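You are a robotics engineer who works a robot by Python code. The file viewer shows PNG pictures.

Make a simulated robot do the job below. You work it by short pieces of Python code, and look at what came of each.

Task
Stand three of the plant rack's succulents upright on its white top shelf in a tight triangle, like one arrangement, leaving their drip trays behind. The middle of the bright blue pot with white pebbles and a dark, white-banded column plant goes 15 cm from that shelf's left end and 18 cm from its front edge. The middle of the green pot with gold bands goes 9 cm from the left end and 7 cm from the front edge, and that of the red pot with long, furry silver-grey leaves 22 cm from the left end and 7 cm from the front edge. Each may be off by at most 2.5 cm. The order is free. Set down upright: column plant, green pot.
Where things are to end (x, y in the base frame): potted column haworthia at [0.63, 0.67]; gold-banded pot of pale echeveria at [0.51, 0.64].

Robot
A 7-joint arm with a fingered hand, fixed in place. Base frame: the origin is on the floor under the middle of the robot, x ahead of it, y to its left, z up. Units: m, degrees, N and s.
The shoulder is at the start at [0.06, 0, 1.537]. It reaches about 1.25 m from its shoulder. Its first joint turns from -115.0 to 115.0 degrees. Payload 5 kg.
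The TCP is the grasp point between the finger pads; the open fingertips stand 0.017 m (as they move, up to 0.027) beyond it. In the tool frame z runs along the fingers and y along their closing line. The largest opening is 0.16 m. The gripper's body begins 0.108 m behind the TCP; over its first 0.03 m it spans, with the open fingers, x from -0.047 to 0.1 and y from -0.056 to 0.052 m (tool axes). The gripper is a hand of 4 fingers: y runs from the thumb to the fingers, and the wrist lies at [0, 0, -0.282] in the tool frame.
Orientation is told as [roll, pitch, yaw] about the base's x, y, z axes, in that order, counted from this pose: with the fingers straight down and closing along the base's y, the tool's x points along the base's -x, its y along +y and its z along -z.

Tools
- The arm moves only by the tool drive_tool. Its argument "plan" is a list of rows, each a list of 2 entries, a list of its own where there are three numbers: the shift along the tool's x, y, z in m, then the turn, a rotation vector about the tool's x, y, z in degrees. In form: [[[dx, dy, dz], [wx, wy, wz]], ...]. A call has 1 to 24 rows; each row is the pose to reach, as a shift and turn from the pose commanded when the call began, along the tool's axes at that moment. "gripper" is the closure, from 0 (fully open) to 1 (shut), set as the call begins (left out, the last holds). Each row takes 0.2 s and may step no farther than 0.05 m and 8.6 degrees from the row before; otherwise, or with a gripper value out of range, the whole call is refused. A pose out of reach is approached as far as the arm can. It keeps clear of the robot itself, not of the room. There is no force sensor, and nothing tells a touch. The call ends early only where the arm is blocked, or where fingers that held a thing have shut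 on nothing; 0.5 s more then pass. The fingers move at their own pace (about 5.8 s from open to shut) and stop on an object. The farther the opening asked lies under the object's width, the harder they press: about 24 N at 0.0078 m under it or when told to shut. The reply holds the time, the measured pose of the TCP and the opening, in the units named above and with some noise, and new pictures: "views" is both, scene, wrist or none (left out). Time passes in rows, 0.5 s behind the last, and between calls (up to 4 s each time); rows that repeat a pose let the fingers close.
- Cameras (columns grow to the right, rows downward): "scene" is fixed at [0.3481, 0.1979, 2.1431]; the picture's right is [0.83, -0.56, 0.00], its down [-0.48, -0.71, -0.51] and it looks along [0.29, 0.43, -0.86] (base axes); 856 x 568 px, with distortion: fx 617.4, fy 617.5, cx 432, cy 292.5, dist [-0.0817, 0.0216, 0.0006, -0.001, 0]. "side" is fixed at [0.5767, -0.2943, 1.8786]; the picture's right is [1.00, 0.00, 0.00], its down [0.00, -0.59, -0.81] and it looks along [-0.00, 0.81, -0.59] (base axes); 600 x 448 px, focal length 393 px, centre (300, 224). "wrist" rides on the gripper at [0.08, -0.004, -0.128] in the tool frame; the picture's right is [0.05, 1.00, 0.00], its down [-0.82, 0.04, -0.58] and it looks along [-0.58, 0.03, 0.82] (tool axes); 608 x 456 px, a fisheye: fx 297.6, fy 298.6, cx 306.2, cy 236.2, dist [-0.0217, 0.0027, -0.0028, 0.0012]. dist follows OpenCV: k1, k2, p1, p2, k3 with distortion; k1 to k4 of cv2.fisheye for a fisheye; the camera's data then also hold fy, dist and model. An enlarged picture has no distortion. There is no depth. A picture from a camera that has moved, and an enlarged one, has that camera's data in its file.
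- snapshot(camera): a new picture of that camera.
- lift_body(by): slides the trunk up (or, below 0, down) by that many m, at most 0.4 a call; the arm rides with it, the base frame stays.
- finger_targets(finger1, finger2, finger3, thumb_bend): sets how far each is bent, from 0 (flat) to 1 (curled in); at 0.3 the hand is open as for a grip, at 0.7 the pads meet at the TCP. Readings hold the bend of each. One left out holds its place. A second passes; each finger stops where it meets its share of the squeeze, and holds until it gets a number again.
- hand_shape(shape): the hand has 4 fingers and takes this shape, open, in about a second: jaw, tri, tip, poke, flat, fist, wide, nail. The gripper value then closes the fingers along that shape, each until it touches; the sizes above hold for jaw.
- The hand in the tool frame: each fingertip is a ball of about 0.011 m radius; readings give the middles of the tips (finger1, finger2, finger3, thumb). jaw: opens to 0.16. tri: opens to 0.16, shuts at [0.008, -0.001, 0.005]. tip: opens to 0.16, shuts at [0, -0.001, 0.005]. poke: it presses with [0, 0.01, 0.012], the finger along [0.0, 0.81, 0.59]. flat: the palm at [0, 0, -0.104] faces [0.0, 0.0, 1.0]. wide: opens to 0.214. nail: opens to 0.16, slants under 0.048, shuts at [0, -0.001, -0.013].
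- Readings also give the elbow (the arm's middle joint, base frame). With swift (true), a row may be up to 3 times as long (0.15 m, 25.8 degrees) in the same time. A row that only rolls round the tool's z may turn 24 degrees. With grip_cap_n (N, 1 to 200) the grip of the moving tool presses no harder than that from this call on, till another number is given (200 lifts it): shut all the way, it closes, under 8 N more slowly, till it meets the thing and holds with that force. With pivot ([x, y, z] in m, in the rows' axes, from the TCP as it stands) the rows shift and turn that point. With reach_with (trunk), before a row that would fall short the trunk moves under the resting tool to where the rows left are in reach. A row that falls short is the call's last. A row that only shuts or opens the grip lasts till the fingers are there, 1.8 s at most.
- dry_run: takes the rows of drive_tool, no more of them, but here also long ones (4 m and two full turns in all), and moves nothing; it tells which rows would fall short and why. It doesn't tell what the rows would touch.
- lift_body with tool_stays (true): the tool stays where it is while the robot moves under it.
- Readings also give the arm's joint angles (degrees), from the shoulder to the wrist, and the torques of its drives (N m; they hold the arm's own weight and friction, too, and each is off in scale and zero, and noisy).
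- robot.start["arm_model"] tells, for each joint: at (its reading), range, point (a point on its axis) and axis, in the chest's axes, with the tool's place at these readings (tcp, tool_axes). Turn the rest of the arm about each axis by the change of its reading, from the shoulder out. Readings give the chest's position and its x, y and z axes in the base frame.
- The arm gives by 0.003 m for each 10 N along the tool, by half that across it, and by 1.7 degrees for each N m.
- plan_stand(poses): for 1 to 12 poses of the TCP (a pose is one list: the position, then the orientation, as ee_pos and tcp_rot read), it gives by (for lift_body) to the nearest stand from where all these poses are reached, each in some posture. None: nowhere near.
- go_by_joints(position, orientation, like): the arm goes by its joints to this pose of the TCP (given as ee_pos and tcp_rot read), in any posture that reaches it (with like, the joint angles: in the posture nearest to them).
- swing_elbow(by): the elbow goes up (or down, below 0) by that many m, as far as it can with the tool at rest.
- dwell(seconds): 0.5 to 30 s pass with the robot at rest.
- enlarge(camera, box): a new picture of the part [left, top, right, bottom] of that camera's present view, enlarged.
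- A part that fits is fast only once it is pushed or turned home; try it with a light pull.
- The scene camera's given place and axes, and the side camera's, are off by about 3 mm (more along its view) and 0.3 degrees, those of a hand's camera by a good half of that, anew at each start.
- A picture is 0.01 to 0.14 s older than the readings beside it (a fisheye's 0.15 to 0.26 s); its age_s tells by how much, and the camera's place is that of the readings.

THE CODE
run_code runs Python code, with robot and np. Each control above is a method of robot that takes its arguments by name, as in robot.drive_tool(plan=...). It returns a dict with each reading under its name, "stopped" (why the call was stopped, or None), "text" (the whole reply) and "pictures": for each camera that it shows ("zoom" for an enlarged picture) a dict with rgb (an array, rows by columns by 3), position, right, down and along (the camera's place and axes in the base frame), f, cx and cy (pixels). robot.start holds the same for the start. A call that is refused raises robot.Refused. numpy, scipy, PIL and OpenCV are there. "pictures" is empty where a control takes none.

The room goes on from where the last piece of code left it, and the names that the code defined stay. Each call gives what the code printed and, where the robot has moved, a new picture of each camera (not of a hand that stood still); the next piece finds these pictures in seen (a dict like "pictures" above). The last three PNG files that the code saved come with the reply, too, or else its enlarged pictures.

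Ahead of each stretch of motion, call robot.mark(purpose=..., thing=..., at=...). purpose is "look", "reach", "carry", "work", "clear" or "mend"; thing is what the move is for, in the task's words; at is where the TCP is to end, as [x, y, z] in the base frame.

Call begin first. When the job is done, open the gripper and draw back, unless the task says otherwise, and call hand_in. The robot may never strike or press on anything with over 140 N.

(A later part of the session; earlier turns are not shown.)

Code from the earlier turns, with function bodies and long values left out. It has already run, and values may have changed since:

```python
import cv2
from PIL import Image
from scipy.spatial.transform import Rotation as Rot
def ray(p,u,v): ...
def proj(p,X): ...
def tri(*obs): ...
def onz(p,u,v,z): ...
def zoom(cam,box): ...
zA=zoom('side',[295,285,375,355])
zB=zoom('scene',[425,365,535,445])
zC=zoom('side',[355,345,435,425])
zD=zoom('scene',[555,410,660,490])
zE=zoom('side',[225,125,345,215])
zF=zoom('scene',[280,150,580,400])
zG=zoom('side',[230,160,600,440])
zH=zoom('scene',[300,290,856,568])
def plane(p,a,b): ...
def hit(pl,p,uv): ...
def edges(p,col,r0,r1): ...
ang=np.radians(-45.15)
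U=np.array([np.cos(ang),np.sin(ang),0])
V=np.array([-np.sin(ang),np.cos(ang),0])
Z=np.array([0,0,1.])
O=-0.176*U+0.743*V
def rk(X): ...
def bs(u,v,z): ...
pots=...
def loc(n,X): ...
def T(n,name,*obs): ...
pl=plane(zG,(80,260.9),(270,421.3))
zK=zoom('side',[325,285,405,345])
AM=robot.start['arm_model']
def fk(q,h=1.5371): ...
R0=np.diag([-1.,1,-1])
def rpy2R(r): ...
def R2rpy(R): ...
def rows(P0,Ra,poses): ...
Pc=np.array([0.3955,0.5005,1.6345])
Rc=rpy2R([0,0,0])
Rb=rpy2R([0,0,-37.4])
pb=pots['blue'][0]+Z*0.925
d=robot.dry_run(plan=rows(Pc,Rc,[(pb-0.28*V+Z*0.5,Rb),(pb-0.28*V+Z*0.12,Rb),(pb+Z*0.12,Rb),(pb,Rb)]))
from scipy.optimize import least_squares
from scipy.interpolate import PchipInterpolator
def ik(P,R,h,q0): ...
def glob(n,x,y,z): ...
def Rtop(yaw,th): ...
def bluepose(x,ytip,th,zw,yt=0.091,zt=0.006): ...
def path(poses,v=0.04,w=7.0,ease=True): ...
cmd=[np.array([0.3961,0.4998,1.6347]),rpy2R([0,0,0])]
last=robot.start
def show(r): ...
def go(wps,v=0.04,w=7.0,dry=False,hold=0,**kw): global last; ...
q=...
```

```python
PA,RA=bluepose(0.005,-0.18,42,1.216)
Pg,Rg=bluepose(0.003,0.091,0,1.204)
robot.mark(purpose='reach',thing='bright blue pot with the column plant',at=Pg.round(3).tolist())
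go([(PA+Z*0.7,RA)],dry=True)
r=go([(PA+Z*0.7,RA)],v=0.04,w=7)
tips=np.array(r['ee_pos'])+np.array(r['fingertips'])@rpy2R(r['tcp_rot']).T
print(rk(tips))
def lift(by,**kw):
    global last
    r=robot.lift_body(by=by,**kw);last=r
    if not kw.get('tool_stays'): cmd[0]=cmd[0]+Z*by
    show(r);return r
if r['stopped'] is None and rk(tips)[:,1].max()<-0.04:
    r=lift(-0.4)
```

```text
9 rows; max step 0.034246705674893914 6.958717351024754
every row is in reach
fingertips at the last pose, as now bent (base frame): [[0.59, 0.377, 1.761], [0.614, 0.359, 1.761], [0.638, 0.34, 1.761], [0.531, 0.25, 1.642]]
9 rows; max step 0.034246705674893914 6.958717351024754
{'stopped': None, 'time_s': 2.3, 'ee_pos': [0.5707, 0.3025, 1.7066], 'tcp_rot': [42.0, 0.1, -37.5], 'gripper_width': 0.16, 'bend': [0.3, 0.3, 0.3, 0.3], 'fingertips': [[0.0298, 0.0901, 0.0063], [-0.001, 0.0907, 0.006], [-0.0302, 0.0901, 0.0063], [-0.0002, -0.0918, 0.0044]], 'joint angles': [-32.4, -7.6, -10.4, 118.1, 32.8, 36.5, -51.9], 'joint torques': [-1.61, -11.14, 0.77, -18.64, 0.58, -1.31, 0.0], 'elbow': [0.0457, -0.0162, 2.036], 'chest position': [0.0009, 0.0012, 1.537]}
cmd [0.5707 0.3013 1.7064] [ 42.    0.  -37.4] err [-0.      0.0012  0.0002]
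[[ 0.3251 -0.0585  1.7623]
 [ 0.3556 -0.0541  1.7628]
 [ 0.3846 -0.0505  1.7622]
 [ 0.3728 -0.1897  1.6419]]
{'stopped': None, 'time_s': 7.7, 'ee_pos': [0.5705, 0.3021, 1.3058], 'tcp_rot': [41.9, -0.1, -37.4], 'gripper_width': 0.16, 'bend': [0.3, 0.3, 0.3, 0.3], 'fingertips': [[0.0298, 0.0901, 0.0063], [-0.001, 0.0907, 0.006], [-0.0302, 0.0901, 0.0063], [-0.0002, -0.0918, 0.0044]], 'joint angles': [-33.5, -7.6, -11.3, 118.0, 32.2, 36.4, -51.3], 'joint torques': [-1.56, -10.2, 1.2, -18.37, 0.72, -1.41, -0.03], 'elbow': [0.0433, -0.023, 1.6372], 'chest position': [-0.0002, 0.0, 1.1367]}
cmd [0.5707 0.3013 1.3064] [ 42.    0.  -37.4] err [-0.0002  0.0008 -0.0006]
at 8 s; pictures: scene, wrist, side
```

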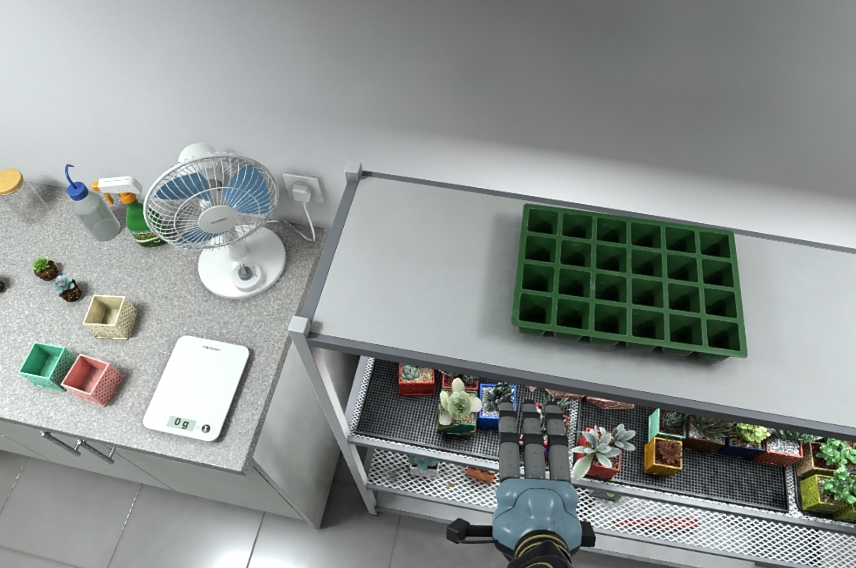

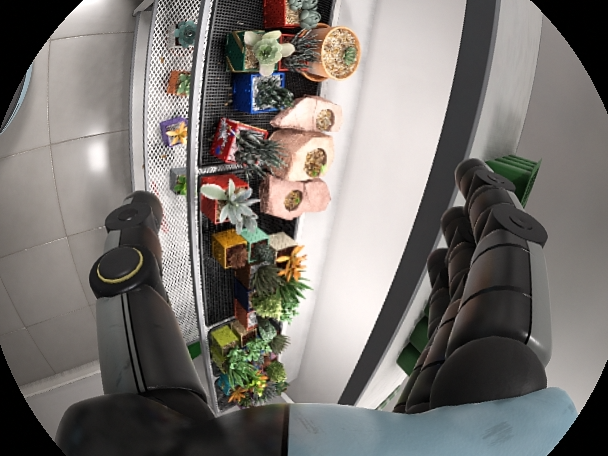

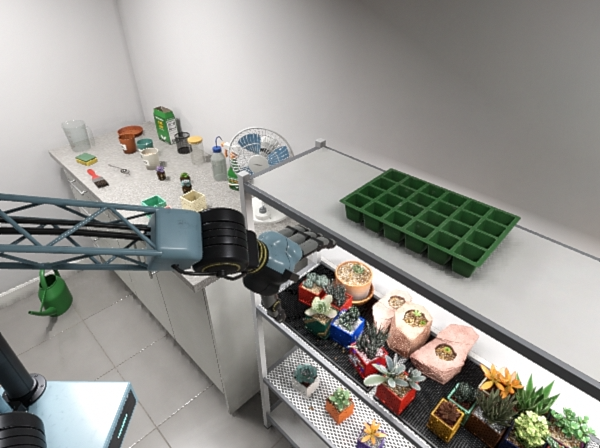

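```python
W1=seen['wrist'];SD1=seen['side'];SC1=seen['scene']
print(rk(W1['position']))
w1=zoom('wrist',[215,20,320,125])
w2=zoom('wrist',[190,110,320,240])
def box(n,z0=0.862,z1=0.931,h=0.037):
    c=[(-h,-h),(h,-h),(h,h),(-h,h)]
    return np.array([glob(n,x,y,z1) for x,y in c]+[glob(n,x,y,z0) for x,y in c])
def over(p,pts,name,s=1.5):
    im=cv2.resize(np.ascontiguousarray(p['rgb']),None,fx=s,fy=s,interpolation=cv2.INTER_CUBIC)
    for u,v in proj(p,pts):
        if abs(u)<5000 and abs(v)<5000: cv2.circle(im,(int(round(u*s)),int(round(v*s))),3,(255,0,255),-1)
    Image.fromarray(im).save(name)
over(w1,np.r_[box('blue'),box('green')],'a.png');over(w2,box('red'),'b.png')
s1=zoom('side',[130,185,350,335])
_,_,pts,ax=fk(last['joint angles'],last['chest position'][2])
tips=np.array(last['ee_pos'])+np.array(last['fingertips'])@rpy2R(last['tcp_rot']).T
over(s1,np.r_[pts[4:],tips],'c.png');print(s1['f'],(pts[5]-s1['position'])@s1['along'])
```

```text
[ 0.2981 -0.2244  1.4008]
1072.1 0.5741115042947699
at 8 s; pictures: a.png, b.png, c.png
```

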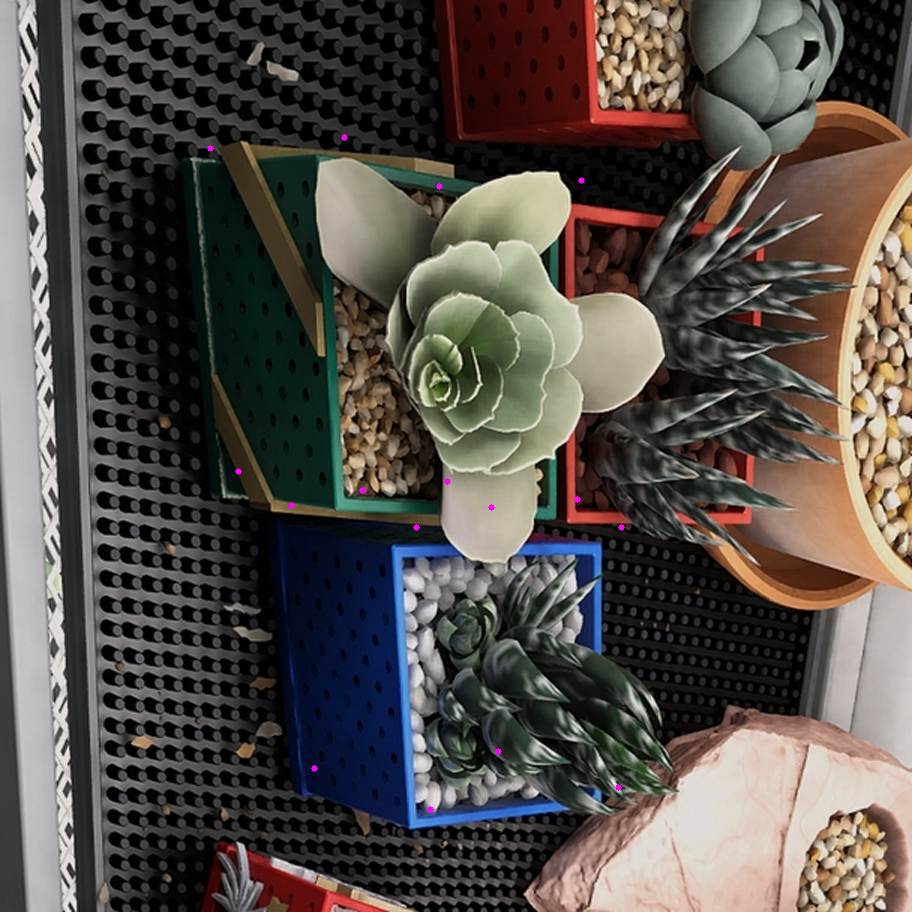

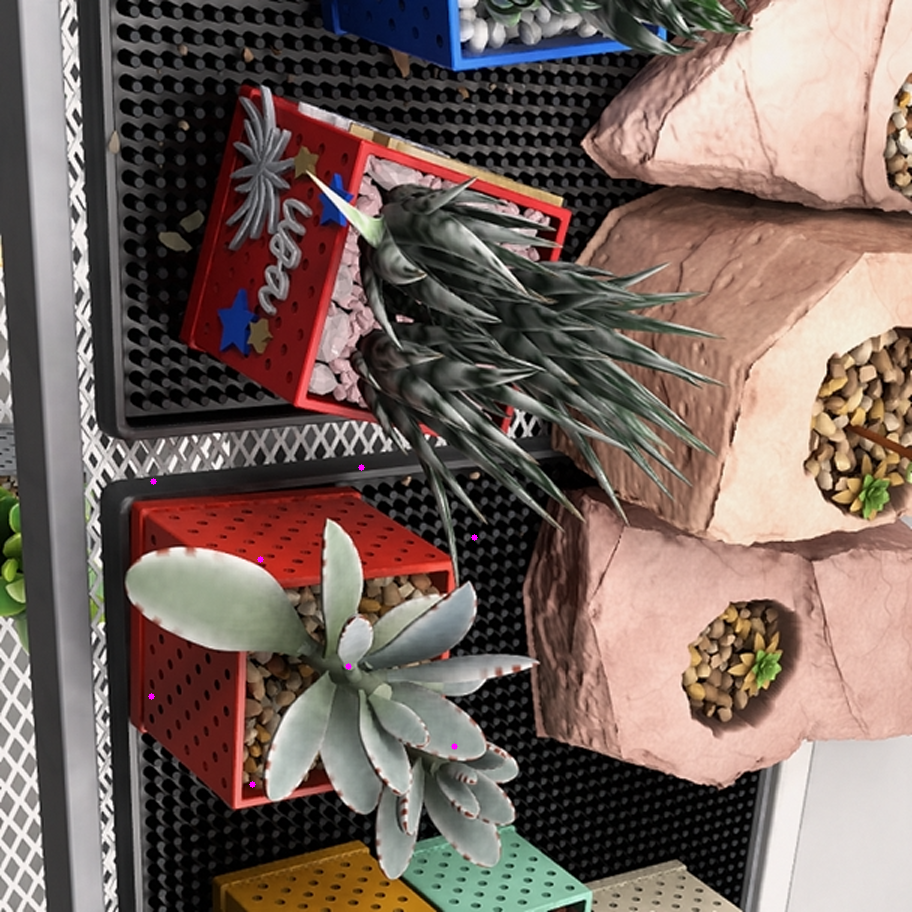

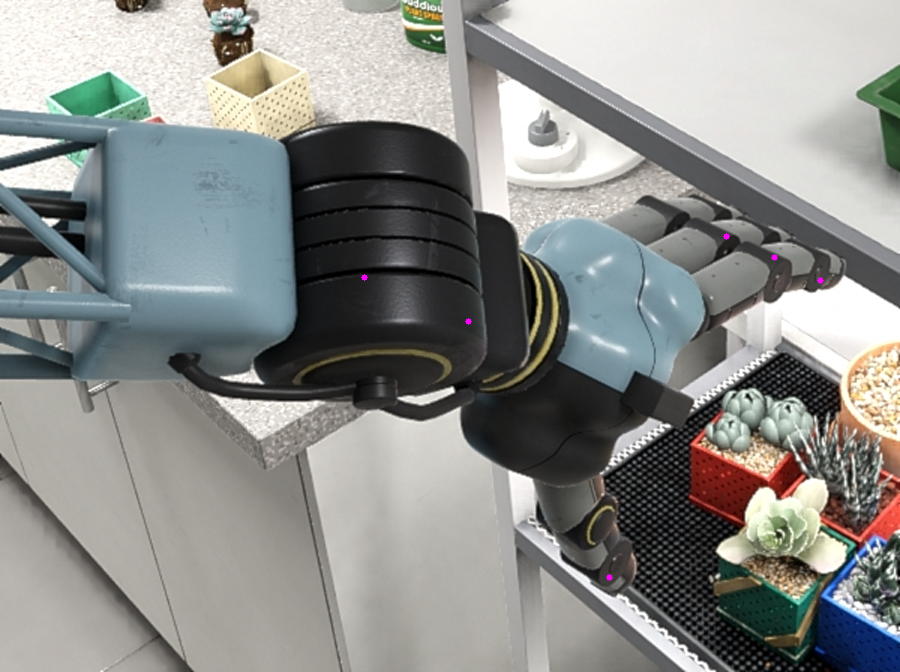

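```python
r=lift(-0.3)
W2=robot.snapshot(camera='wrist')['pictures']['wrist']
print(rk(W2['position']),proj(W2,box('blue')))
uv=proj(W2,glob('blue',0,0,0.93))[0]
w3=zoom('wrist',[int(uv[0]-70),int(uv[1]-70),int(uv[0]+70),int(uv[1]+70)])
uv=proj(W2,glob('red',0,0,0.93))[0]
w4=zoom('wrist',[int(uv[0]-65),int(uv[1]-65),int(uv[0]+65),int(uv[1]+65)])
uv=proj(W2,glob('green',0,0,0.92))[0]
w5=zoom('wrist',[int(uv[0]-70),max(0,int(uv[1]-70)),int(uv[0]+70),int(uv[1]+70)])
over(w3,box('blue'),'a.png');over(w4,box('red'),'b.png');over(w5,box('green'),'c.png')
```

```text
{'stopped': None, 'time_s': 9.0, 'ee_pos': [0.5709, 0.3025, 1.2506], 'tcp_rot': [42.0, -0.1, -37.3], 'gripper_width': 0.16, 'bend': [0.3, 0.3, 0.3, 0.3], 'fingertips': [[0.0298, 0.0901, 0.0063], [-0.001, 0.0907, 0.006], [-0.0302, 0.0901, 0.0063], [-0.0002, -0.0918, 0.0044]], 'joint angles': [-33.5, -7.7, -11.2, 118.1, 32.2, 36.4, -51.3], 'joint torques': [-1.87, -10.12, 0.69, -18.64, 0.58, -1.49, 0.01], 'elbow': [0.043, -0.0209, 1.5822], 'chest position': [0.0004, -0.0004, 1.0815]}
cmd [0.5707 0.3013 1.0064] [ 42.    0.  -37.4] err [0.0002 0.0012 0.2442]
[ 0.2987 -0.2244  1.3438] [[274.2978  73.9894]
 [273.2843 115.6591]
 [305.3671 111.297 ]
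 [307.5015  73.142 ]
 [252.075   72.1458]
 [251.8845 109.8749]
 [282.7238 105.686 ]
 [283.9455  70.6617]]
at 9 s; pictures: scene, wrist, side, a.png, b.png, c.png
```

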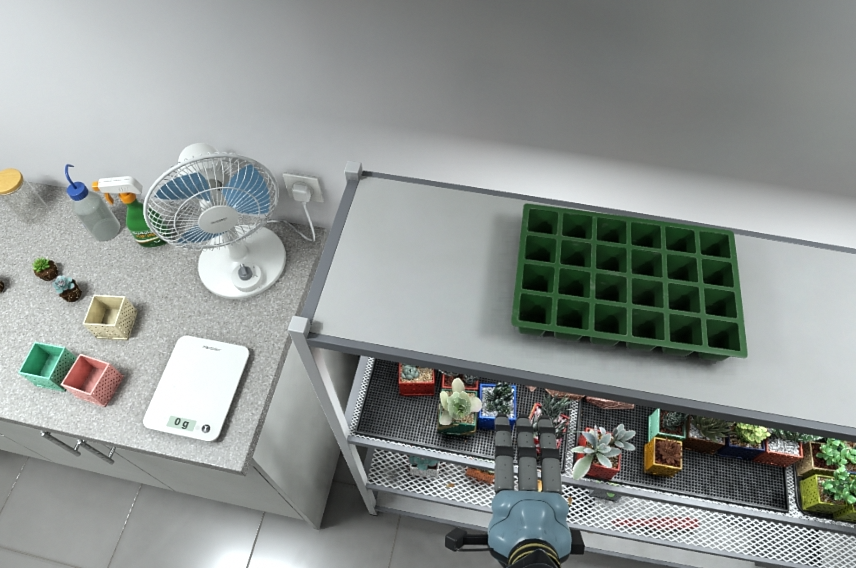

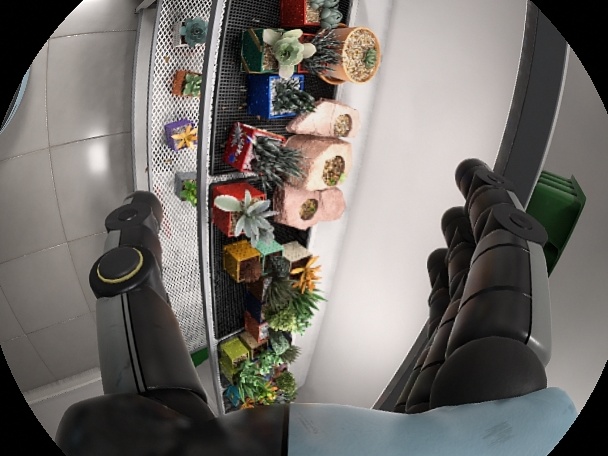

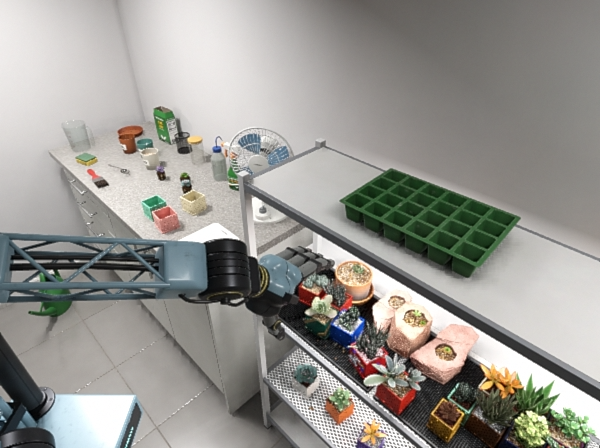

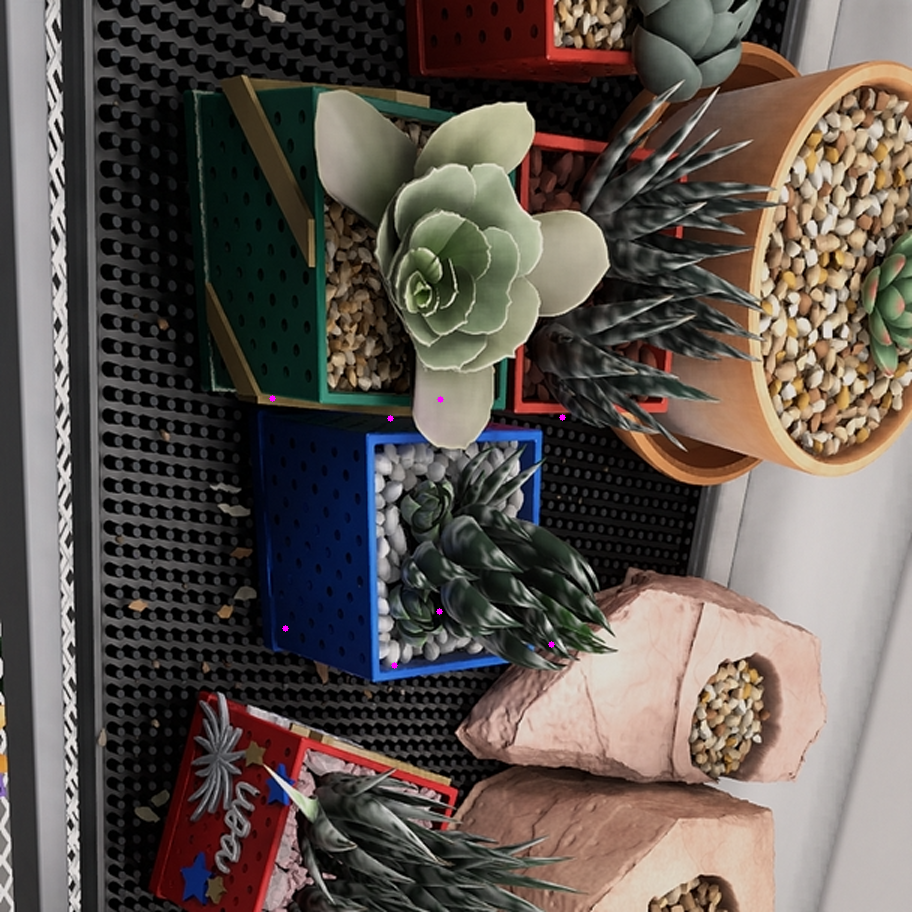

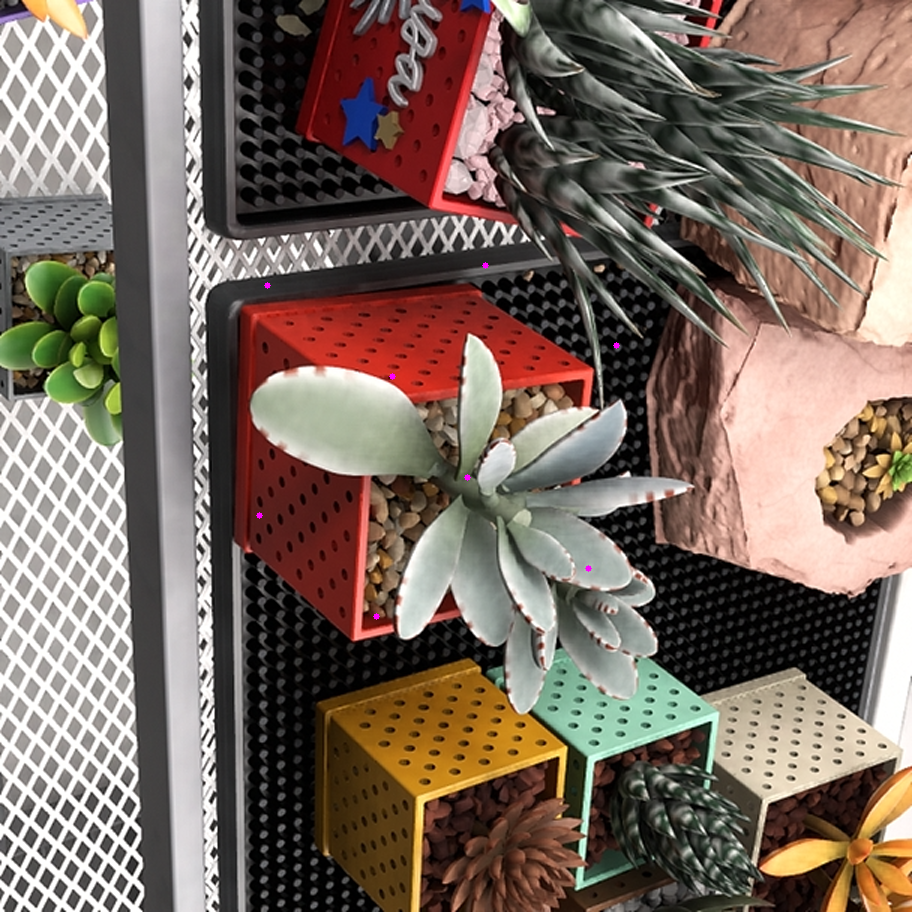

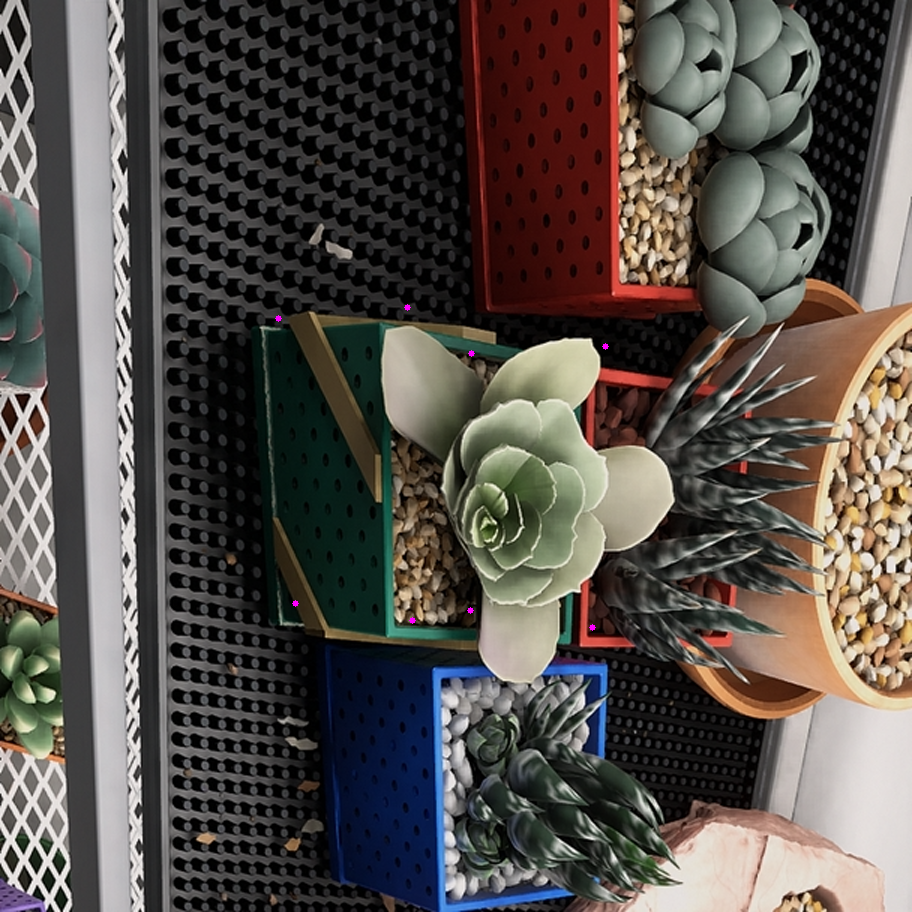

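```python
print(last['text'])
cmd[0]=np.array([0.5707,0.3015,1.2510])
print(robot.dry_run(plan=rows(cmd[0],cmd[1],[(cmd[0],cmd[1])]))['text'])
s2=zoom('side',[0,210,320,448])
```

```text
time_s: 9.0
ee_pos: [0.5709, 0.3025, 1.2506]
tcp_rot: [42.0, -0.1, -37.3]
gripper_width: 0.16
shape: jaw
bend: [0.3, 0.3, 0.3, 0.3]
fingertips: [[0.0298, 0.0901, 0.0063], [-0.001, 0.0907, 0.006], [-0.0302, 0.0901, 0.0063], [-0.0002, -0.0918, 0.0044]]
joint angles: [-33.5, -7.7, -11.2, 118.1, 32.2, 36.4, -51.3]
joint torques: [-1.87, -10.12, 0.69, -18.64, 0.58, -1.49, 0.01]
elbow: [0.043, -0.0209, 1.5822]
out of reach, approached as far as the arm can: row 1 (row 1: the arm would meet the robot's body; short by 0.244 m and 0.0 degrees)
trunk travel left (down, up): [-0.436, 0.554]
chest position: [0.0004, -0.0004, 1.0815]
chest axes: [[1.0, 0.0, -0.0001], [0.0, 1.0, -0.0001], [0.0001, 0.0001, 1.0]]
every row is in reach
fingertips at the last pose, as now bent (base frame): [[0.59, 0.377, 1.307], [0.614, 0.358, 1.307], [0.637, 0.34, 1.307], [0.531, 0.25, 1.186]]
at 9 s; pictures: scene, wrist, side, 034_zoom.png
```

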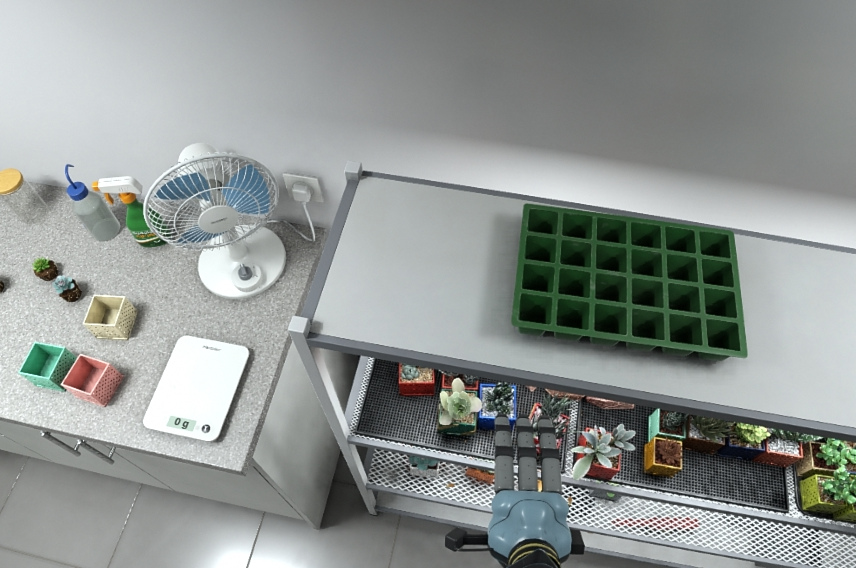

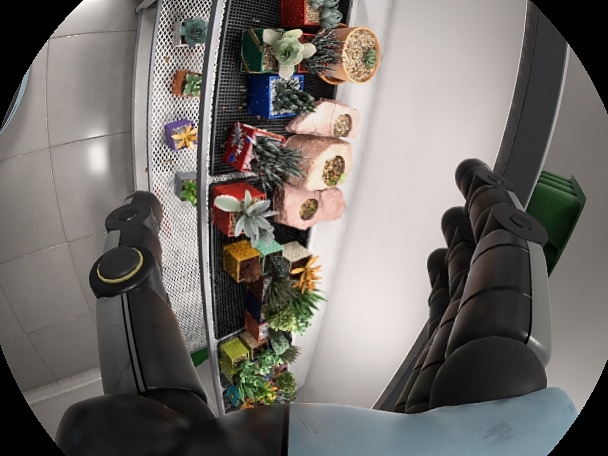

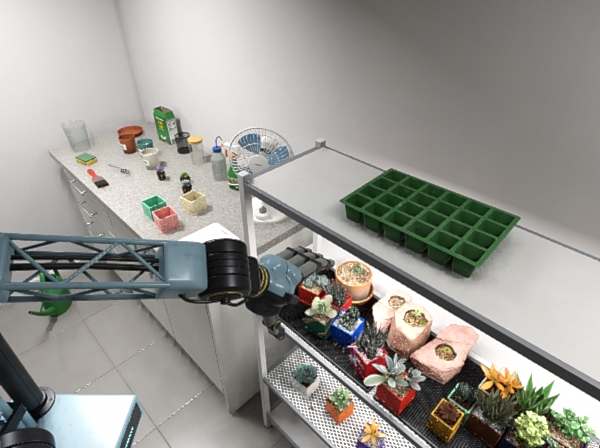

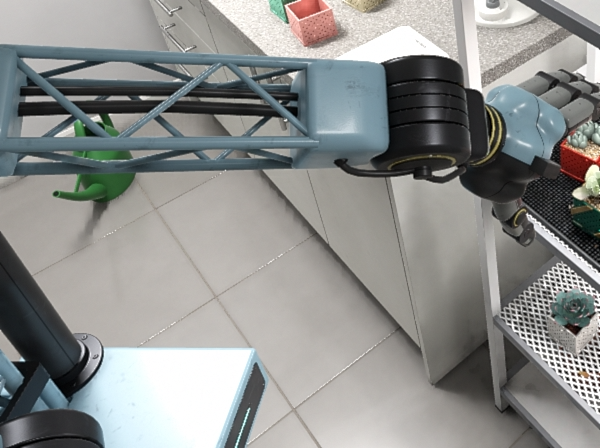

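```python
PB,RB=bluepose(0.008,-0.058,41,1.216)
PB1=PB+Z*0.162
q=np.array(last['joint angles'])
for P,R,h in [(PB1,RB,1.0815),(PB,RB,0.92),(*bluepose(0.003,0.091,0,1.204),0.92),(*bluepose(0.003,0.091-.06,0,1.22),0.92)]:
    q,e=ik(P,R,h,q);_,_,pts,ax=fk(q,h);print(q.round(0),pts[3],rk(pts[5]),'slope',np.degrees(np.arcsin(-ax[4][2])).round(1))
mid=(cmd[0]+PB1)/2-Z*0.012-V*0.008
r=go([(mid,cmd[1]),(PB1,RB)],v=0.035)
if r['stopped'] is None and np.linalg.norm(np.array(r['ee_pos'])-cmd[0])<0.005:
    r=lift(-0.162);print(r['text'])
```

```text
[-28.   8.  -0. 112.  38.  27. -54.] [0.1615 0.0528 1.5694] [ 0.3765 -0.1887  1.3778] slope 29.8
[-28.   8.  -0. 112.  38.  27. -54.] [0.1617 0.0529 1.4079] [ 0.3765 -0.1887  1.2158] slope 29.9
[-37.  43.  -0.  59.   0.  78. -15.] [0.3558 0.2244 1.2563] [0.329  0.1232 1.2037] slope 11.9
[-36.  35.  -0.  72.  -0.  74. -17.] [0.318  0.1872 1.3065] [0.3371 0.0638 1.2197] slope 16.2
6 rows; max step 0.030812613665749177 0.4978302789629443
{'stopped': None, 'time_s': 10.7, 'ee_pos': [0.6454, 0.3954, 1.1636], 'tcp_rot': [41.2, 0.0, -37.4], 'gripper_width': 0.16, 'bend': [0.3, 0.3, 0.3, 0.3], 'fingertips': [[0.0298, 0.0901, 0.0063], [-0.001, 0.0907, 0.006], [-0.0302, 0.0901, 0.0063], [-0.0002, -0.0918, 0.0044]], 'joint angles': [-36.1, 8.3, -9.2, 111.6, 40.6, 27.7, -56.2], 'joint torques': [-1.1, -18.69, 0.19, -17.22, 0.56, -1.22, 0.0], 'elbow': [0.1541, 0.0668, 1.5692], 'chest position': [0.0003, -0.0005, 1.0815]}
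cmd [0.6466 0.3956 1.1652] [ 41.    0.  -37.4] err [-0.0012 -0.0002 -0.0016]
{'stopped': None, 'time_s': 11.5, 'ee_pos': [0.6467, 0.396, 1.1566], 'tcp_rot': [41.2, 0.0, -37.4], 'gripper_width': 0.16, 'bend': [0.3, 0.3, 0.3, 0.3], 'fingertips': [[0.0298, 0.0901, 0.0063], [-0.001, 0.0907, 0.006], [-0.0302, 0.0901, 0.0063], [-0.0002, -0.0918, 0.0044]], 'joint angles': [-33.4, 8.2, -6.3, 111.6, 39.7, 27.4, -55.5], 'joint torques': [-1.65, -18.33, -0.02, -17.6, 0.57, -1.24, 0.0], 'elbow': [0.1586, 0.0578, 1.5636], 'chest position': [-0.0006, 0.0004, 1.0727]}
cmd [0.6466 0.3956 1.0032] [ 41.    0.  -37.4] err [0.0001 0.0004 0.1534]
time_s: 11.5
ee_pos: [0.6467, 0.396, 1.1566]
tcp_rot: [41.2, 0.0, -37.4]
gripper_width: 0.16
shape: jaw
bend: [0.3, 0.3, 0.3, 0.3]
fingertips: [[0.0298, 0.0901, 0.0063], [-0.001, 0.0907, 0.006], [-0.0302, 0.0901, 0.0063], [-0.0002, -0.0918, 0.0044]]
joint angles: [-33.4, 8.2, -6.3, 111.6, 39.7, 27.4, -55.5]
joint torques: [-1.65, -18.33, -0.02, -17.6, 0.57, -1.24, 0.0]
elbow: [0.1586, 0.0578, 1.5636]
out of reach, approached as far as the arm can: row 1 (row 1: the arm would meet the robot's body; short by 0.154 m and 0.0 degrees)
trunk travel left (down, up): [-0.428, 0.562]
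chest position: [-0.0006, 0.0004, 1.0727]
chest axes: [[1.0, 0.0, -0.0001], [0.0, 1.0, -0.0001], [0.0001, 0.0001, 1.0]]
at 12 s; pictures: scene, wrist, side
```

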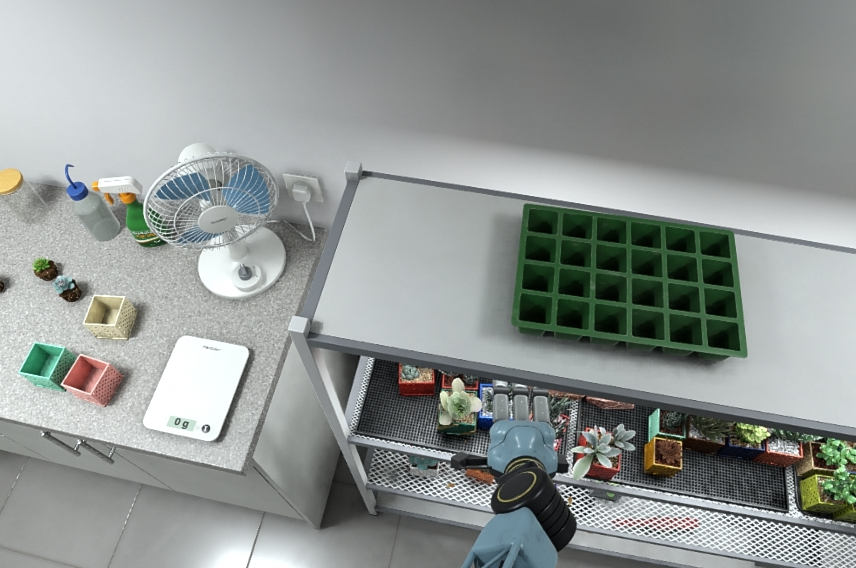

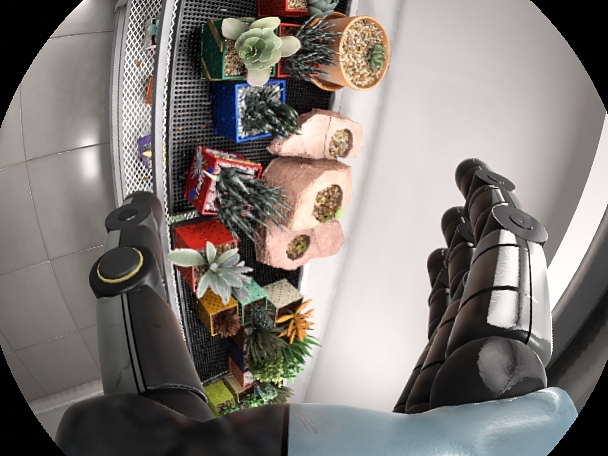

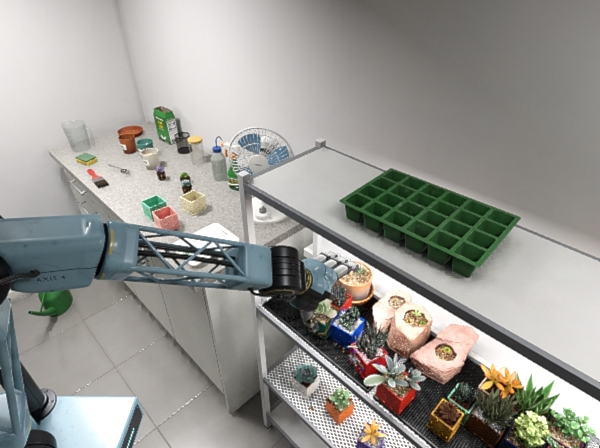

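```python
cmd[0]=np.array([0.6466,0.3956,1.1566])
W3=seen['wrist'];print(rk(W3['position']))
uv=proj(W3,glob('blue',0,0.02,0.93))[0]
w6=zoom('wrist',[int(uv[0]-75),int(uv[1]-75),int(uv[0]+75),int(uv[1]+75)])
over(w6,box('blue'),'a.png')
w7=zoom('wrist',[500,120,608,340])
Image.fromarray(w7['rgb']).save('b.png')
for uv in [(556,250),(600,125),(560,275),(600,205),(565,325),(605,260)]:
    o,d=ray(W3,*uv);o=rk(o);d=np.array([d@U,d@V,d[2]])
    print(uv,'slope',d[2]/d[1],[ (v,round(o[2]+(v-o[1])*d[2]/d[1],3)) for v in (0,0.1,0.15,0.3)])
```

```text
[ 0.2846 -0.1033  1.2519]
(556, 250) slope 0.12573015101004986 [(0, np.float64(1.265)), (0.1, np.float64(1.277)), (0.15, np.float64(1.284)), (0.3, np.float64(1.303))]
(600, 125) slope 0.11900385998132572 [(0, np.float64(1.264)), (0.1, np.float64(1.276)), (0.15, np.float64(1.282)), (0.3, np.float64(1.3))]
(560, 275) slope 0.181793447507926 [(0, np.float64(1.271)), (0.1, np.float64(1.289)), (0.15, np.float64(1.298)), (0.3, np.float64(1.325))]
(600, 205) slope 0.20170412296426712 [(0, np.float64(1.273)), (0.1, np.float64(1.293)), (0.15, np.float64(1.303)), (0.3, np.float64(1.333))]
(565, 325) slope 0.30445167583924937 [(0, np.float64(1.283)), (0.1, np.float64(1.314)), (0.15, np.float64(1.329)), (0.3, np.float64(1.375))]
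(605, 260) slope 0.3025171984343607 [(0, np.float64(1.283)), (0.1, np.float64(1.313)), (0.15, np.float64(1.329)), (0.3, np.float64(1.374))]
at 12 s; pictures: a.png, b.png
```

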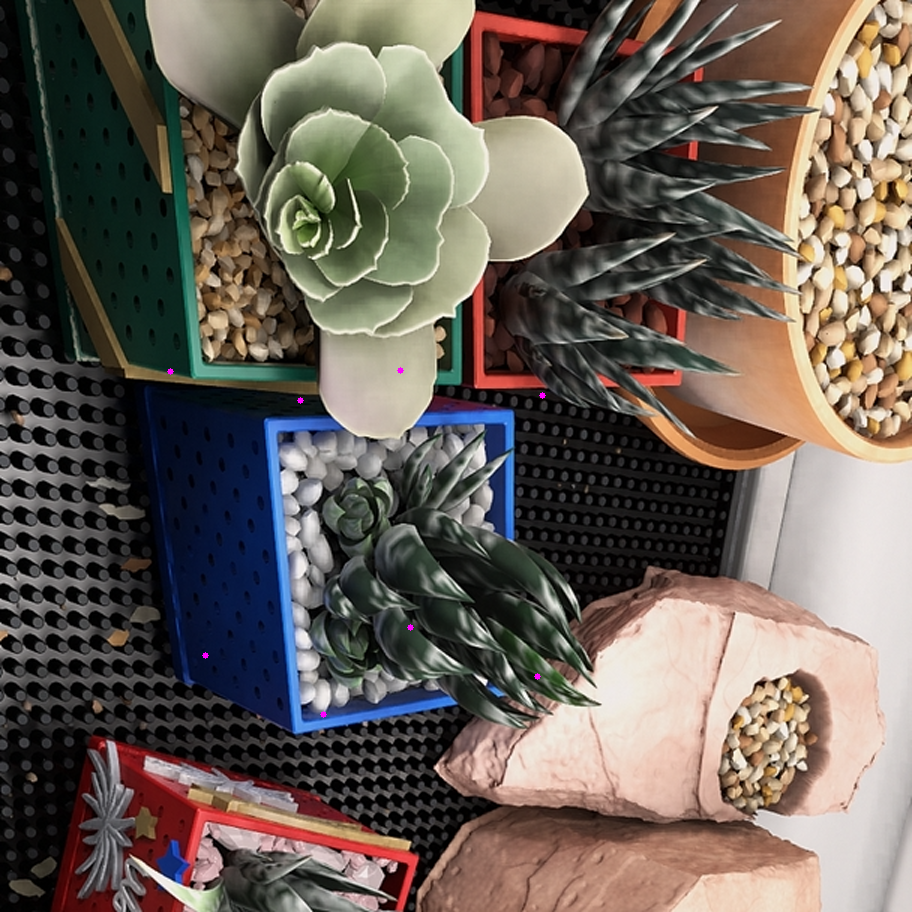

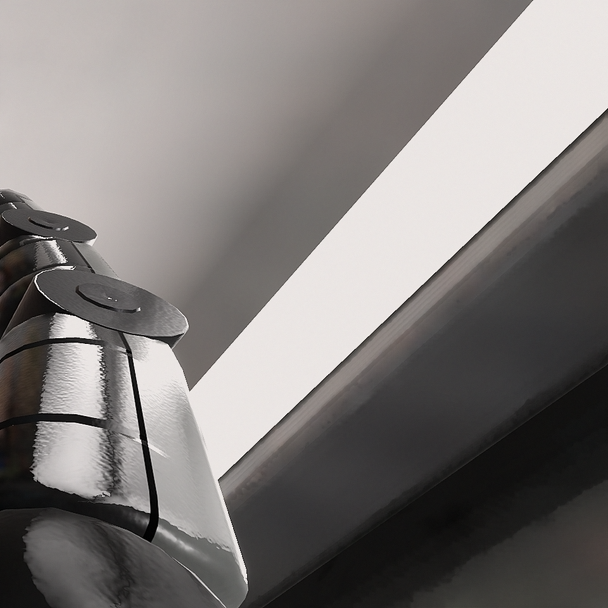

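```python
k=1/1.5
OBS={
'bFL':[('side',zA,273,248),('scene',zB,422,372),('w1',w1,392*k,545*k),('w2',w3,367*k,433*k),('w3',w6,266*k,418*k)],
'bFR':[('side',zA,408,323),('scene',zB,679,385),('w1',w1,410*k,828*k),('w2',w3,373*k,682*k),('w3',w6,294*k,733*k)],
'bBL':[('side',zA,358,153),('scene',zB,428,134),('w1',w1,601*k,541*k),('w2',w3,542*k,429*k),('w3',w6,513*k,408*k)],
'bBR':[('side',zA,489,223),('scene',zB,676,147)],
'gFR':[('side',zA,238,262),('scene',zB,392,425),('w1',w1,336*k,509*k),('w2',w3,320*k,400*k),('w3',w6,193*k,376*k)],
'gBR':[('side',zA,327,167),('scene',zB,406,186),('w1',w1,556*k,518*k),('w2',w3,506*k,409*k),('w3',w6,462*k,385*k)],
'gTray':[('side',zA,234,354),('scene',zB,386,503)],
'nFR':[('side',zA,333,162),('scene',zB,408,173),('w1',w1,567*k,522*k),('w2',w3,514*k,413*k),('w3',w6,474*k,388*k)],
'rFR':[('side',zC,335,309),('scene',zD,508,427),('w1',w2,233*k,809*k),('w2',w4,353*k,640*k)],
'rBL':[('scene',zD,273,124),('w1',w2,453*k,559*k),('w2',w4,592*k,368*k)],
'rTray':[('side',zC,317,394),('scene',zD,457,490)],
'rleft':[('side',zC,172,109),('scene',zD,166,283),('w1',w2,329*k,519*k),('w2',w4,469*k,334*k)],
'rback':[('side',zC,307,45),('scene',zD,337,104),('w1',w2,538*k,662*k),('w2',w4,693*k,488*k)],
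'rbl':[('side',zC,245,57),('scene',zD,243,159),('w1',w2,470*k,582*k),('w2',w4,621*k,401*k)],
'dFR':[('side',zC,136,106),('scene',zD,74,276),('w1',w2,294*k,406*k),('w2',w4,429*k,207*k)],
'dFL':[('scene',zB,732,490),('w1',w2,362*k,138*k),('w2',w3,301*k,737*k),('w3',w6,197*k,808*k)],
'stone':[('scene',zB,792,189),('w1',w1,526*k,893*k),('w2',w3,456*k,735*k),('w3',w6,434*k,769*k)],
'stoneL':[('side',zK,359,168),('w1',w1,675*k,738*k),('w3',w6,592*k,602*k)],
'nspike':[('side',zA,385,58),('w1',w1,756*k,562*k),('w2',w3,686*k,450*k),('w3',w6,695*k,441*k)],
'btop':[('side',zA,421,134),('w1',w1,678*k,792*k),('w3',w6,600*k,705*k)],
'bspike':[('scene',zB,455,153),('w1',w1,600*k,576*k),('w3',w6,512*k,450*k)],
'gleaf':[('scene',zB,438,268),('w1',w1,502*k,562*k),('w3',w6,396*k,438*k),('side',zA,311,187)],
'p1':[('side',zE,451,75),('scene',zF,234,51)],'p2':[('side',zE,479,85),('scene',zF,265,55)],'p3':[('side',zE,503,74),('scene',zF,272,30)],
}
def adj(p,x):
    B=np.array([p['right'],p['down'],p['along']]).T
    B2=B@Rot.from_rotvec(np.radians(x[3:6])).as_matrix()
    o=dict(p);o.update(position=p['position']+B@x[:3]*1e-3,right=B2[:,0],down=B2[:,1],along=B2[:,2]);return o
def bundle():
    names=list(OBS);cams=['side','scene','wrist']+sorted({o[0] for v in OBS.values() for o in v}-{'side','scene'})
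    sig={c:np.array([.5,.5,.5,.1,.1,.1]) for c in cams};sig['side']=sig['scene']=np.array([3,3,5,.3,.3,.3]);sig['wrist']=np.array([1.8,1.8,2.5,.18,.18,.18])
    X0=np.array([tri(*[o[1:] for o in OBS[n]])[0] for n in names]);nc=len(cams)*6
    def un(x):
        C={c:x[6*i:6*i+6] for i,c in enumerate(cams)};return C,X0+x[nc:].reshape(-1,3)*1e-3
    def f(x):
        C,X=un(x);res=[C[c]/sig[c] for c in cams]
        for n,Xi in zip(names,X):
            for c,p,u,v in OBS[n]:
                xx=C[c]+(C['wrist'] if c[0]=='w' else 0)
                res.append((proj(adj(p,xx),Xi)[0]-[u,v])/1.3)
        return np.concatenate(res)
    s=least_squares(f,np.zeros(nc+X0.size),loss='soft_l1',f_scale=2,diff_step=None)
    C,X=un(s.x);print('rms',np.sqrt((s.fun[nc:]**2).mean())*1.3)
    for c in cams: print(c,C[c].round(2))
    return C,dict(zip(names,X))
CAL,PT=bundle()
for n,X in PT.items(): print(n,X,loc('red' if n[0]=='r' or n=='dFR' else 'green' if n[:2] in('gF','gB','gT') else 'blue',X))
```

```text
rms 3.7885588048156285
side [ 0.62 -1.06  1.15 -0.35 -0.07  0.13]
scene [ 2.3   0.18 -4.09 -0.27  0.04  0.08]
wrist [-0.48 -0.85 -0.39 -0.03  0.15  0.07]
w1 [-0.28 -0.18  0.07  0.03 -0.08  0.01]
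w2 [ 0.05  0.02 -0.07  0.01  0.02 -0.03]
w3 [ 0.19  0.1  -0.01 -0.05  0.11  0.04]
bFL [0.6657 0.4892 0.9302] [-0.0337 -0.0446  0.9302]
bFR [0.7245 0.4439 0.9318] [ 0.0405 -0.0449  0.9318]
bBL [0.7108 0.5484 0.9299] [-0.0339  0.0298  0.9299]
bBR [0.7693 0.5027 0.9316] [0.0404 0.029  0.9316]
gFR [0.649  0.4815 0.929 ] [ 0.0403 -0.044   0.929 ]
gBR [0.6951 0.538  0.9314] [0.0412 0.029  0.9314]
gTray [0.6491 0.4782 0.8645] [ 0.0424 -0.0464  0.8645]
nFR [0.6982 0.5408 0.9313] [-0.0392  0.0161  0.9313]
rFR [0.8282 0.2439 0.9336] [ 0.0414 -0.0445  0.9336]
rBL [0.8322 0.3482 0.9325] [-0.0324  0.0293  0.9325]
rTray [0.8297 0.2412 0.8653] [ 0.0443 -0.0452  0.8653]
rleft [0.7639 0.3262 0.9645] [-0.0626 -0.0357  0.9645]
rback [0.8233 0.334  1.0018] [-0.028   0.0131  1.0018]
rbl [0.7971 0.3385 0.987 ] [-0.0491 -0.003   0.987 ]
dFR [0.7526 0.3461 0.9354] [-0.0849 -0.0305  0.9354]
dFL [0.7179 0.411  0.9311] [ 0.0553 -0.075   0.9311]
stone [0.8121 0.4871 0.8695] [0.0839 0.0426 0.8695]
stoneL [0.8093 0.5682 0.8817] [0.0324 0.1053 0.8817]
nspike [0.7217 0.5607 0.9838] [-0.0327  0.0461  0.9838]
btop [0.7294 0.4865 1.0135] [ 0.0185 -0.0081  1.0135]
bspike [0.7091 0.5342 0.9459] [-0.0266  0.0174  0.9459]
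gleaf [0.683  0.5073 0.9492] [-0.031  -0.0198  0.9492]
p1 [0.62   0.8573 1.361 ] [-0.2936  0.22    1.361 ]
p2 [0.6369 0.8404 1.3618] [-0.27    0.2169  1.3618]
p3 [0.6532 0.8589 1.3612] [-0.2682  0.2414  1.3612]
at 12 s; pictures: none, as the robot has not moved
```

```python
def cal(c,p): return adj(p,CAL.get(c,np.zeros(6))+(CAL['wrist'] if c[0]=='w' and c!='wrist' else 0))
for n in OBS: print(n,[round(float(np.linalg.norm(proj(cal(c,p),PT[n])[0]-[u,v])),1) for c,p,u,v in OBS[n]])
BAD={n:OBS.pop(n) for n in list(OBS) if max(np.linalg.norm(proj(cal(c,p),PT[n])[0]-[u,v]) for c,p,u,v in OBS[n])>5}
print(list(BAD))
CAL,PT=bundle()
for n,X in PT.items(): print(n,X,loc('red' if n[0]=='r' or n=='dFR' else 'green' if n[:2] in('gF','gB','gT') else 'blue',X))
for uv in [(421,134),(432,137),(410,137),(438,146),(447,158),(455,175)]: print(uv,[a for a in tri((cal('side',zA),*uv),(cal('w3',w6),600*k,705*k),(cal('w1',w1),678*k,792*k))])
for uv in [(612,125),(650,146),(662,180),(575,122)]: print(uv,[a for a in tri((cal('scene',zB),*uv),(cal('w3',w6),600*k,705*k),(cal('w1',w1),678*k,792*k))])
```

```text
bFL [1.0, 1.1, 0.4, 0.4, 0.9]
bFR [0.8, 0.3, 0.1, 0.9, 0.4]
bBL [1.2, 1.4, 1.3, 0.7, 1.0]
bBR [0.1, 0.1]
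gFR [0.7, 0.7, 0.8, 0.3, 0.5]
gBR [1.1, 0.4, 0.7, 0.4, 0.5]
gTray [0.5, 0.3]
nFR [0.5, 0.6, 0.4, 0.8, 0.3]
rFR [0.6, 0.7, 0.5, 1.3]
rBL [0.5, 1.1, 0.5]
rTray [0.1, 0.0]
rleft [1.5, 0.7, 1.0, 0.3]
rback [0.6, 0.4, 0.4, 0.1]
rbl [0.8, 0.9, 0.7, 0.4]
dFR [1.7, 2.3, 0.9, 1.7]
dFL [0.1, 0.8, 0.7, 0.3]
stone [0.3, 1.4, 1.2, 0.3]
stoneL [49.8, 2.2, 3.3]
nspike [1.1, 2.0, 0.7, 1.6]
btop [2.9, 2.3, 1.6]
bspike [0.3, 0.3, 0.1]
gleaf [0.4, 1.3, 1.3, 4.1]
p1 [0.4, 0.4]
p2 [0.5, 0.6]
p3 [0.3, 0.4]
['stoneL']
rms 0.7179859823069917
side [-0.75  0.97 -0.92 -0.24 -0.07 -0.03]
scene [ 1.84  0.27 -3.15 -0.3   0.04 -0.02]
wrist [ 0.45 -0.77  0.04  0.01  0.03  0.  ]
w1 [-0.2  -0.24  0.1   0.02 -0.07  0.  ]
w2 [ 0.07  0.05 -0.11  0.01  0.02 -0.02]
w3 [ 0.16  0.13  0.01 -0.03  0.06  0.02]
bFL [0.6651 0.4887 0.9311] [-0.0339 -0.0454  0.9311]
bFR [0.724  0.4437 0.9323] [ 0.0403 -0.0454  0.9323]
bBL [0.7101 0.5478 0.9307] [-0.0341  0.0289  0.9307]
bBR [0.7686 0.5022 0.9327] [0.0401 0.0282 0.9327]
gFR [0.6485 0.481  0.9298] [ 0.0403 -0.0447  0.9298]
gBR [0.6944 0.5374 0.9323] [0.041  0.0281 0.9323]
gTray [0.6486 0.4776 0.8655] [ 0.0424 -0.0472  0.8655]
nFR [0.6975 0.5402 0.9322] [-0.0394  0.0152  0.9322]
rFR [0.8282 0.244  0.9334] [ 0.0414 -0.0444  0.9334]
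rBL [0.8321 0.3482 0.9323] [-0.0325  0.0293  0.9323]
rTray [0.8297 0.2413 0.8653] [ 0.0444 -0.0451  0.8653]
rleft [0.7637 0.3262 0.9646] [-0.0628 -0.0359  0.9646]
rback [0.8231 0.3341 1.0018] [-0.0282  0.013   1.0018]
rbl [0.7969 0.3385 0.9871] [-0.0493 -0.0032  0.9871]
dFR [0.7524 0.346  0.9355] [-0.085  -0.0307  0.9355]
dFL [0.7176 0.4109 0.9313] [ 0.0551 -0.0753  0.9313]
stone [0.812  0.487  0.8689] [0.0838 0.0425 0.8689]
nspike [0.7208 0.5599 0.9847] [-0.0329  0.0449  0.9847]
btop [0.7287 0.4861 1.0141] [ 0.0182 -0.0088  1.0141]
bspike [0.7086 0.5337 0.9462] [-0.0267  0.0168  0.9462]
gleaf [0.6823 0.5067 0.95  ] [-0.0311 -0.0206  0.95  ]
p1 [0.6178 0.8543 1.3634] [-0.2935  0.2164  1.3634]
p2 [0.6347 0.8376 1.3642] [-0.2699  0.2133  1.3642]
p3 [0.651  0.8559 1.3637] [-0.2681  0.2377  1.3637]
(421, 134) [array([0.7286, 0.4858, 1.0143]), [0.0010595860516877565, 0.000779457589922356, 0.0009761713706258558]]
(432, 137) [array([0.7342, 0.4895, 1.0074]), [0.0004393884781159145, 0.0002850770474307186, 0.0003854207772065578]]
(410, 137) [array([0.7238, 0.4823, 1.0191]), [0.003277734517632644, 0.00180572572962818, 0.002084791481486236]]
(438, 146) [array([0.7384, 0.4919, 1.0011]), [0.0021091922636006554, 0.001036726596060447, 0.0010847255237972967]]
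(447, 158) [array([0.7444, 0.4954, 0.992 ]), [0.004235949965888692, 0.0022132138567876386, 0.0022140116129796077]]
(455, 175) [array([0.7507, 0.4987, 0.9818]), [0.007912961782753372, 0.004155077768943845, 0.004124694922496347]]
(612, 125) [array([0.7356, 0.494 , 1.0043]), [0.00600007143347117, 0.002986956106653538, 0.0030188829188166474]]
(650, 146) [array([0.7367, 0.49  , 1.005 ]), [0.0019919709588981454, 0.0010714773677240428, 0.0009276805936636848]]
(662, 180) [array([0.7263, 0.4806, 1.0197]), [0.006539016609490695, 0.004207294388916096, 0.002425612661083026]]
(575, 122) [array([0.7272, 0.4923, 1.0136]), [0.01232095313664376, 0.005659305890792288, 0.006688847236009677]]
at 12 s; pictures: none, as the robot has not moved
```

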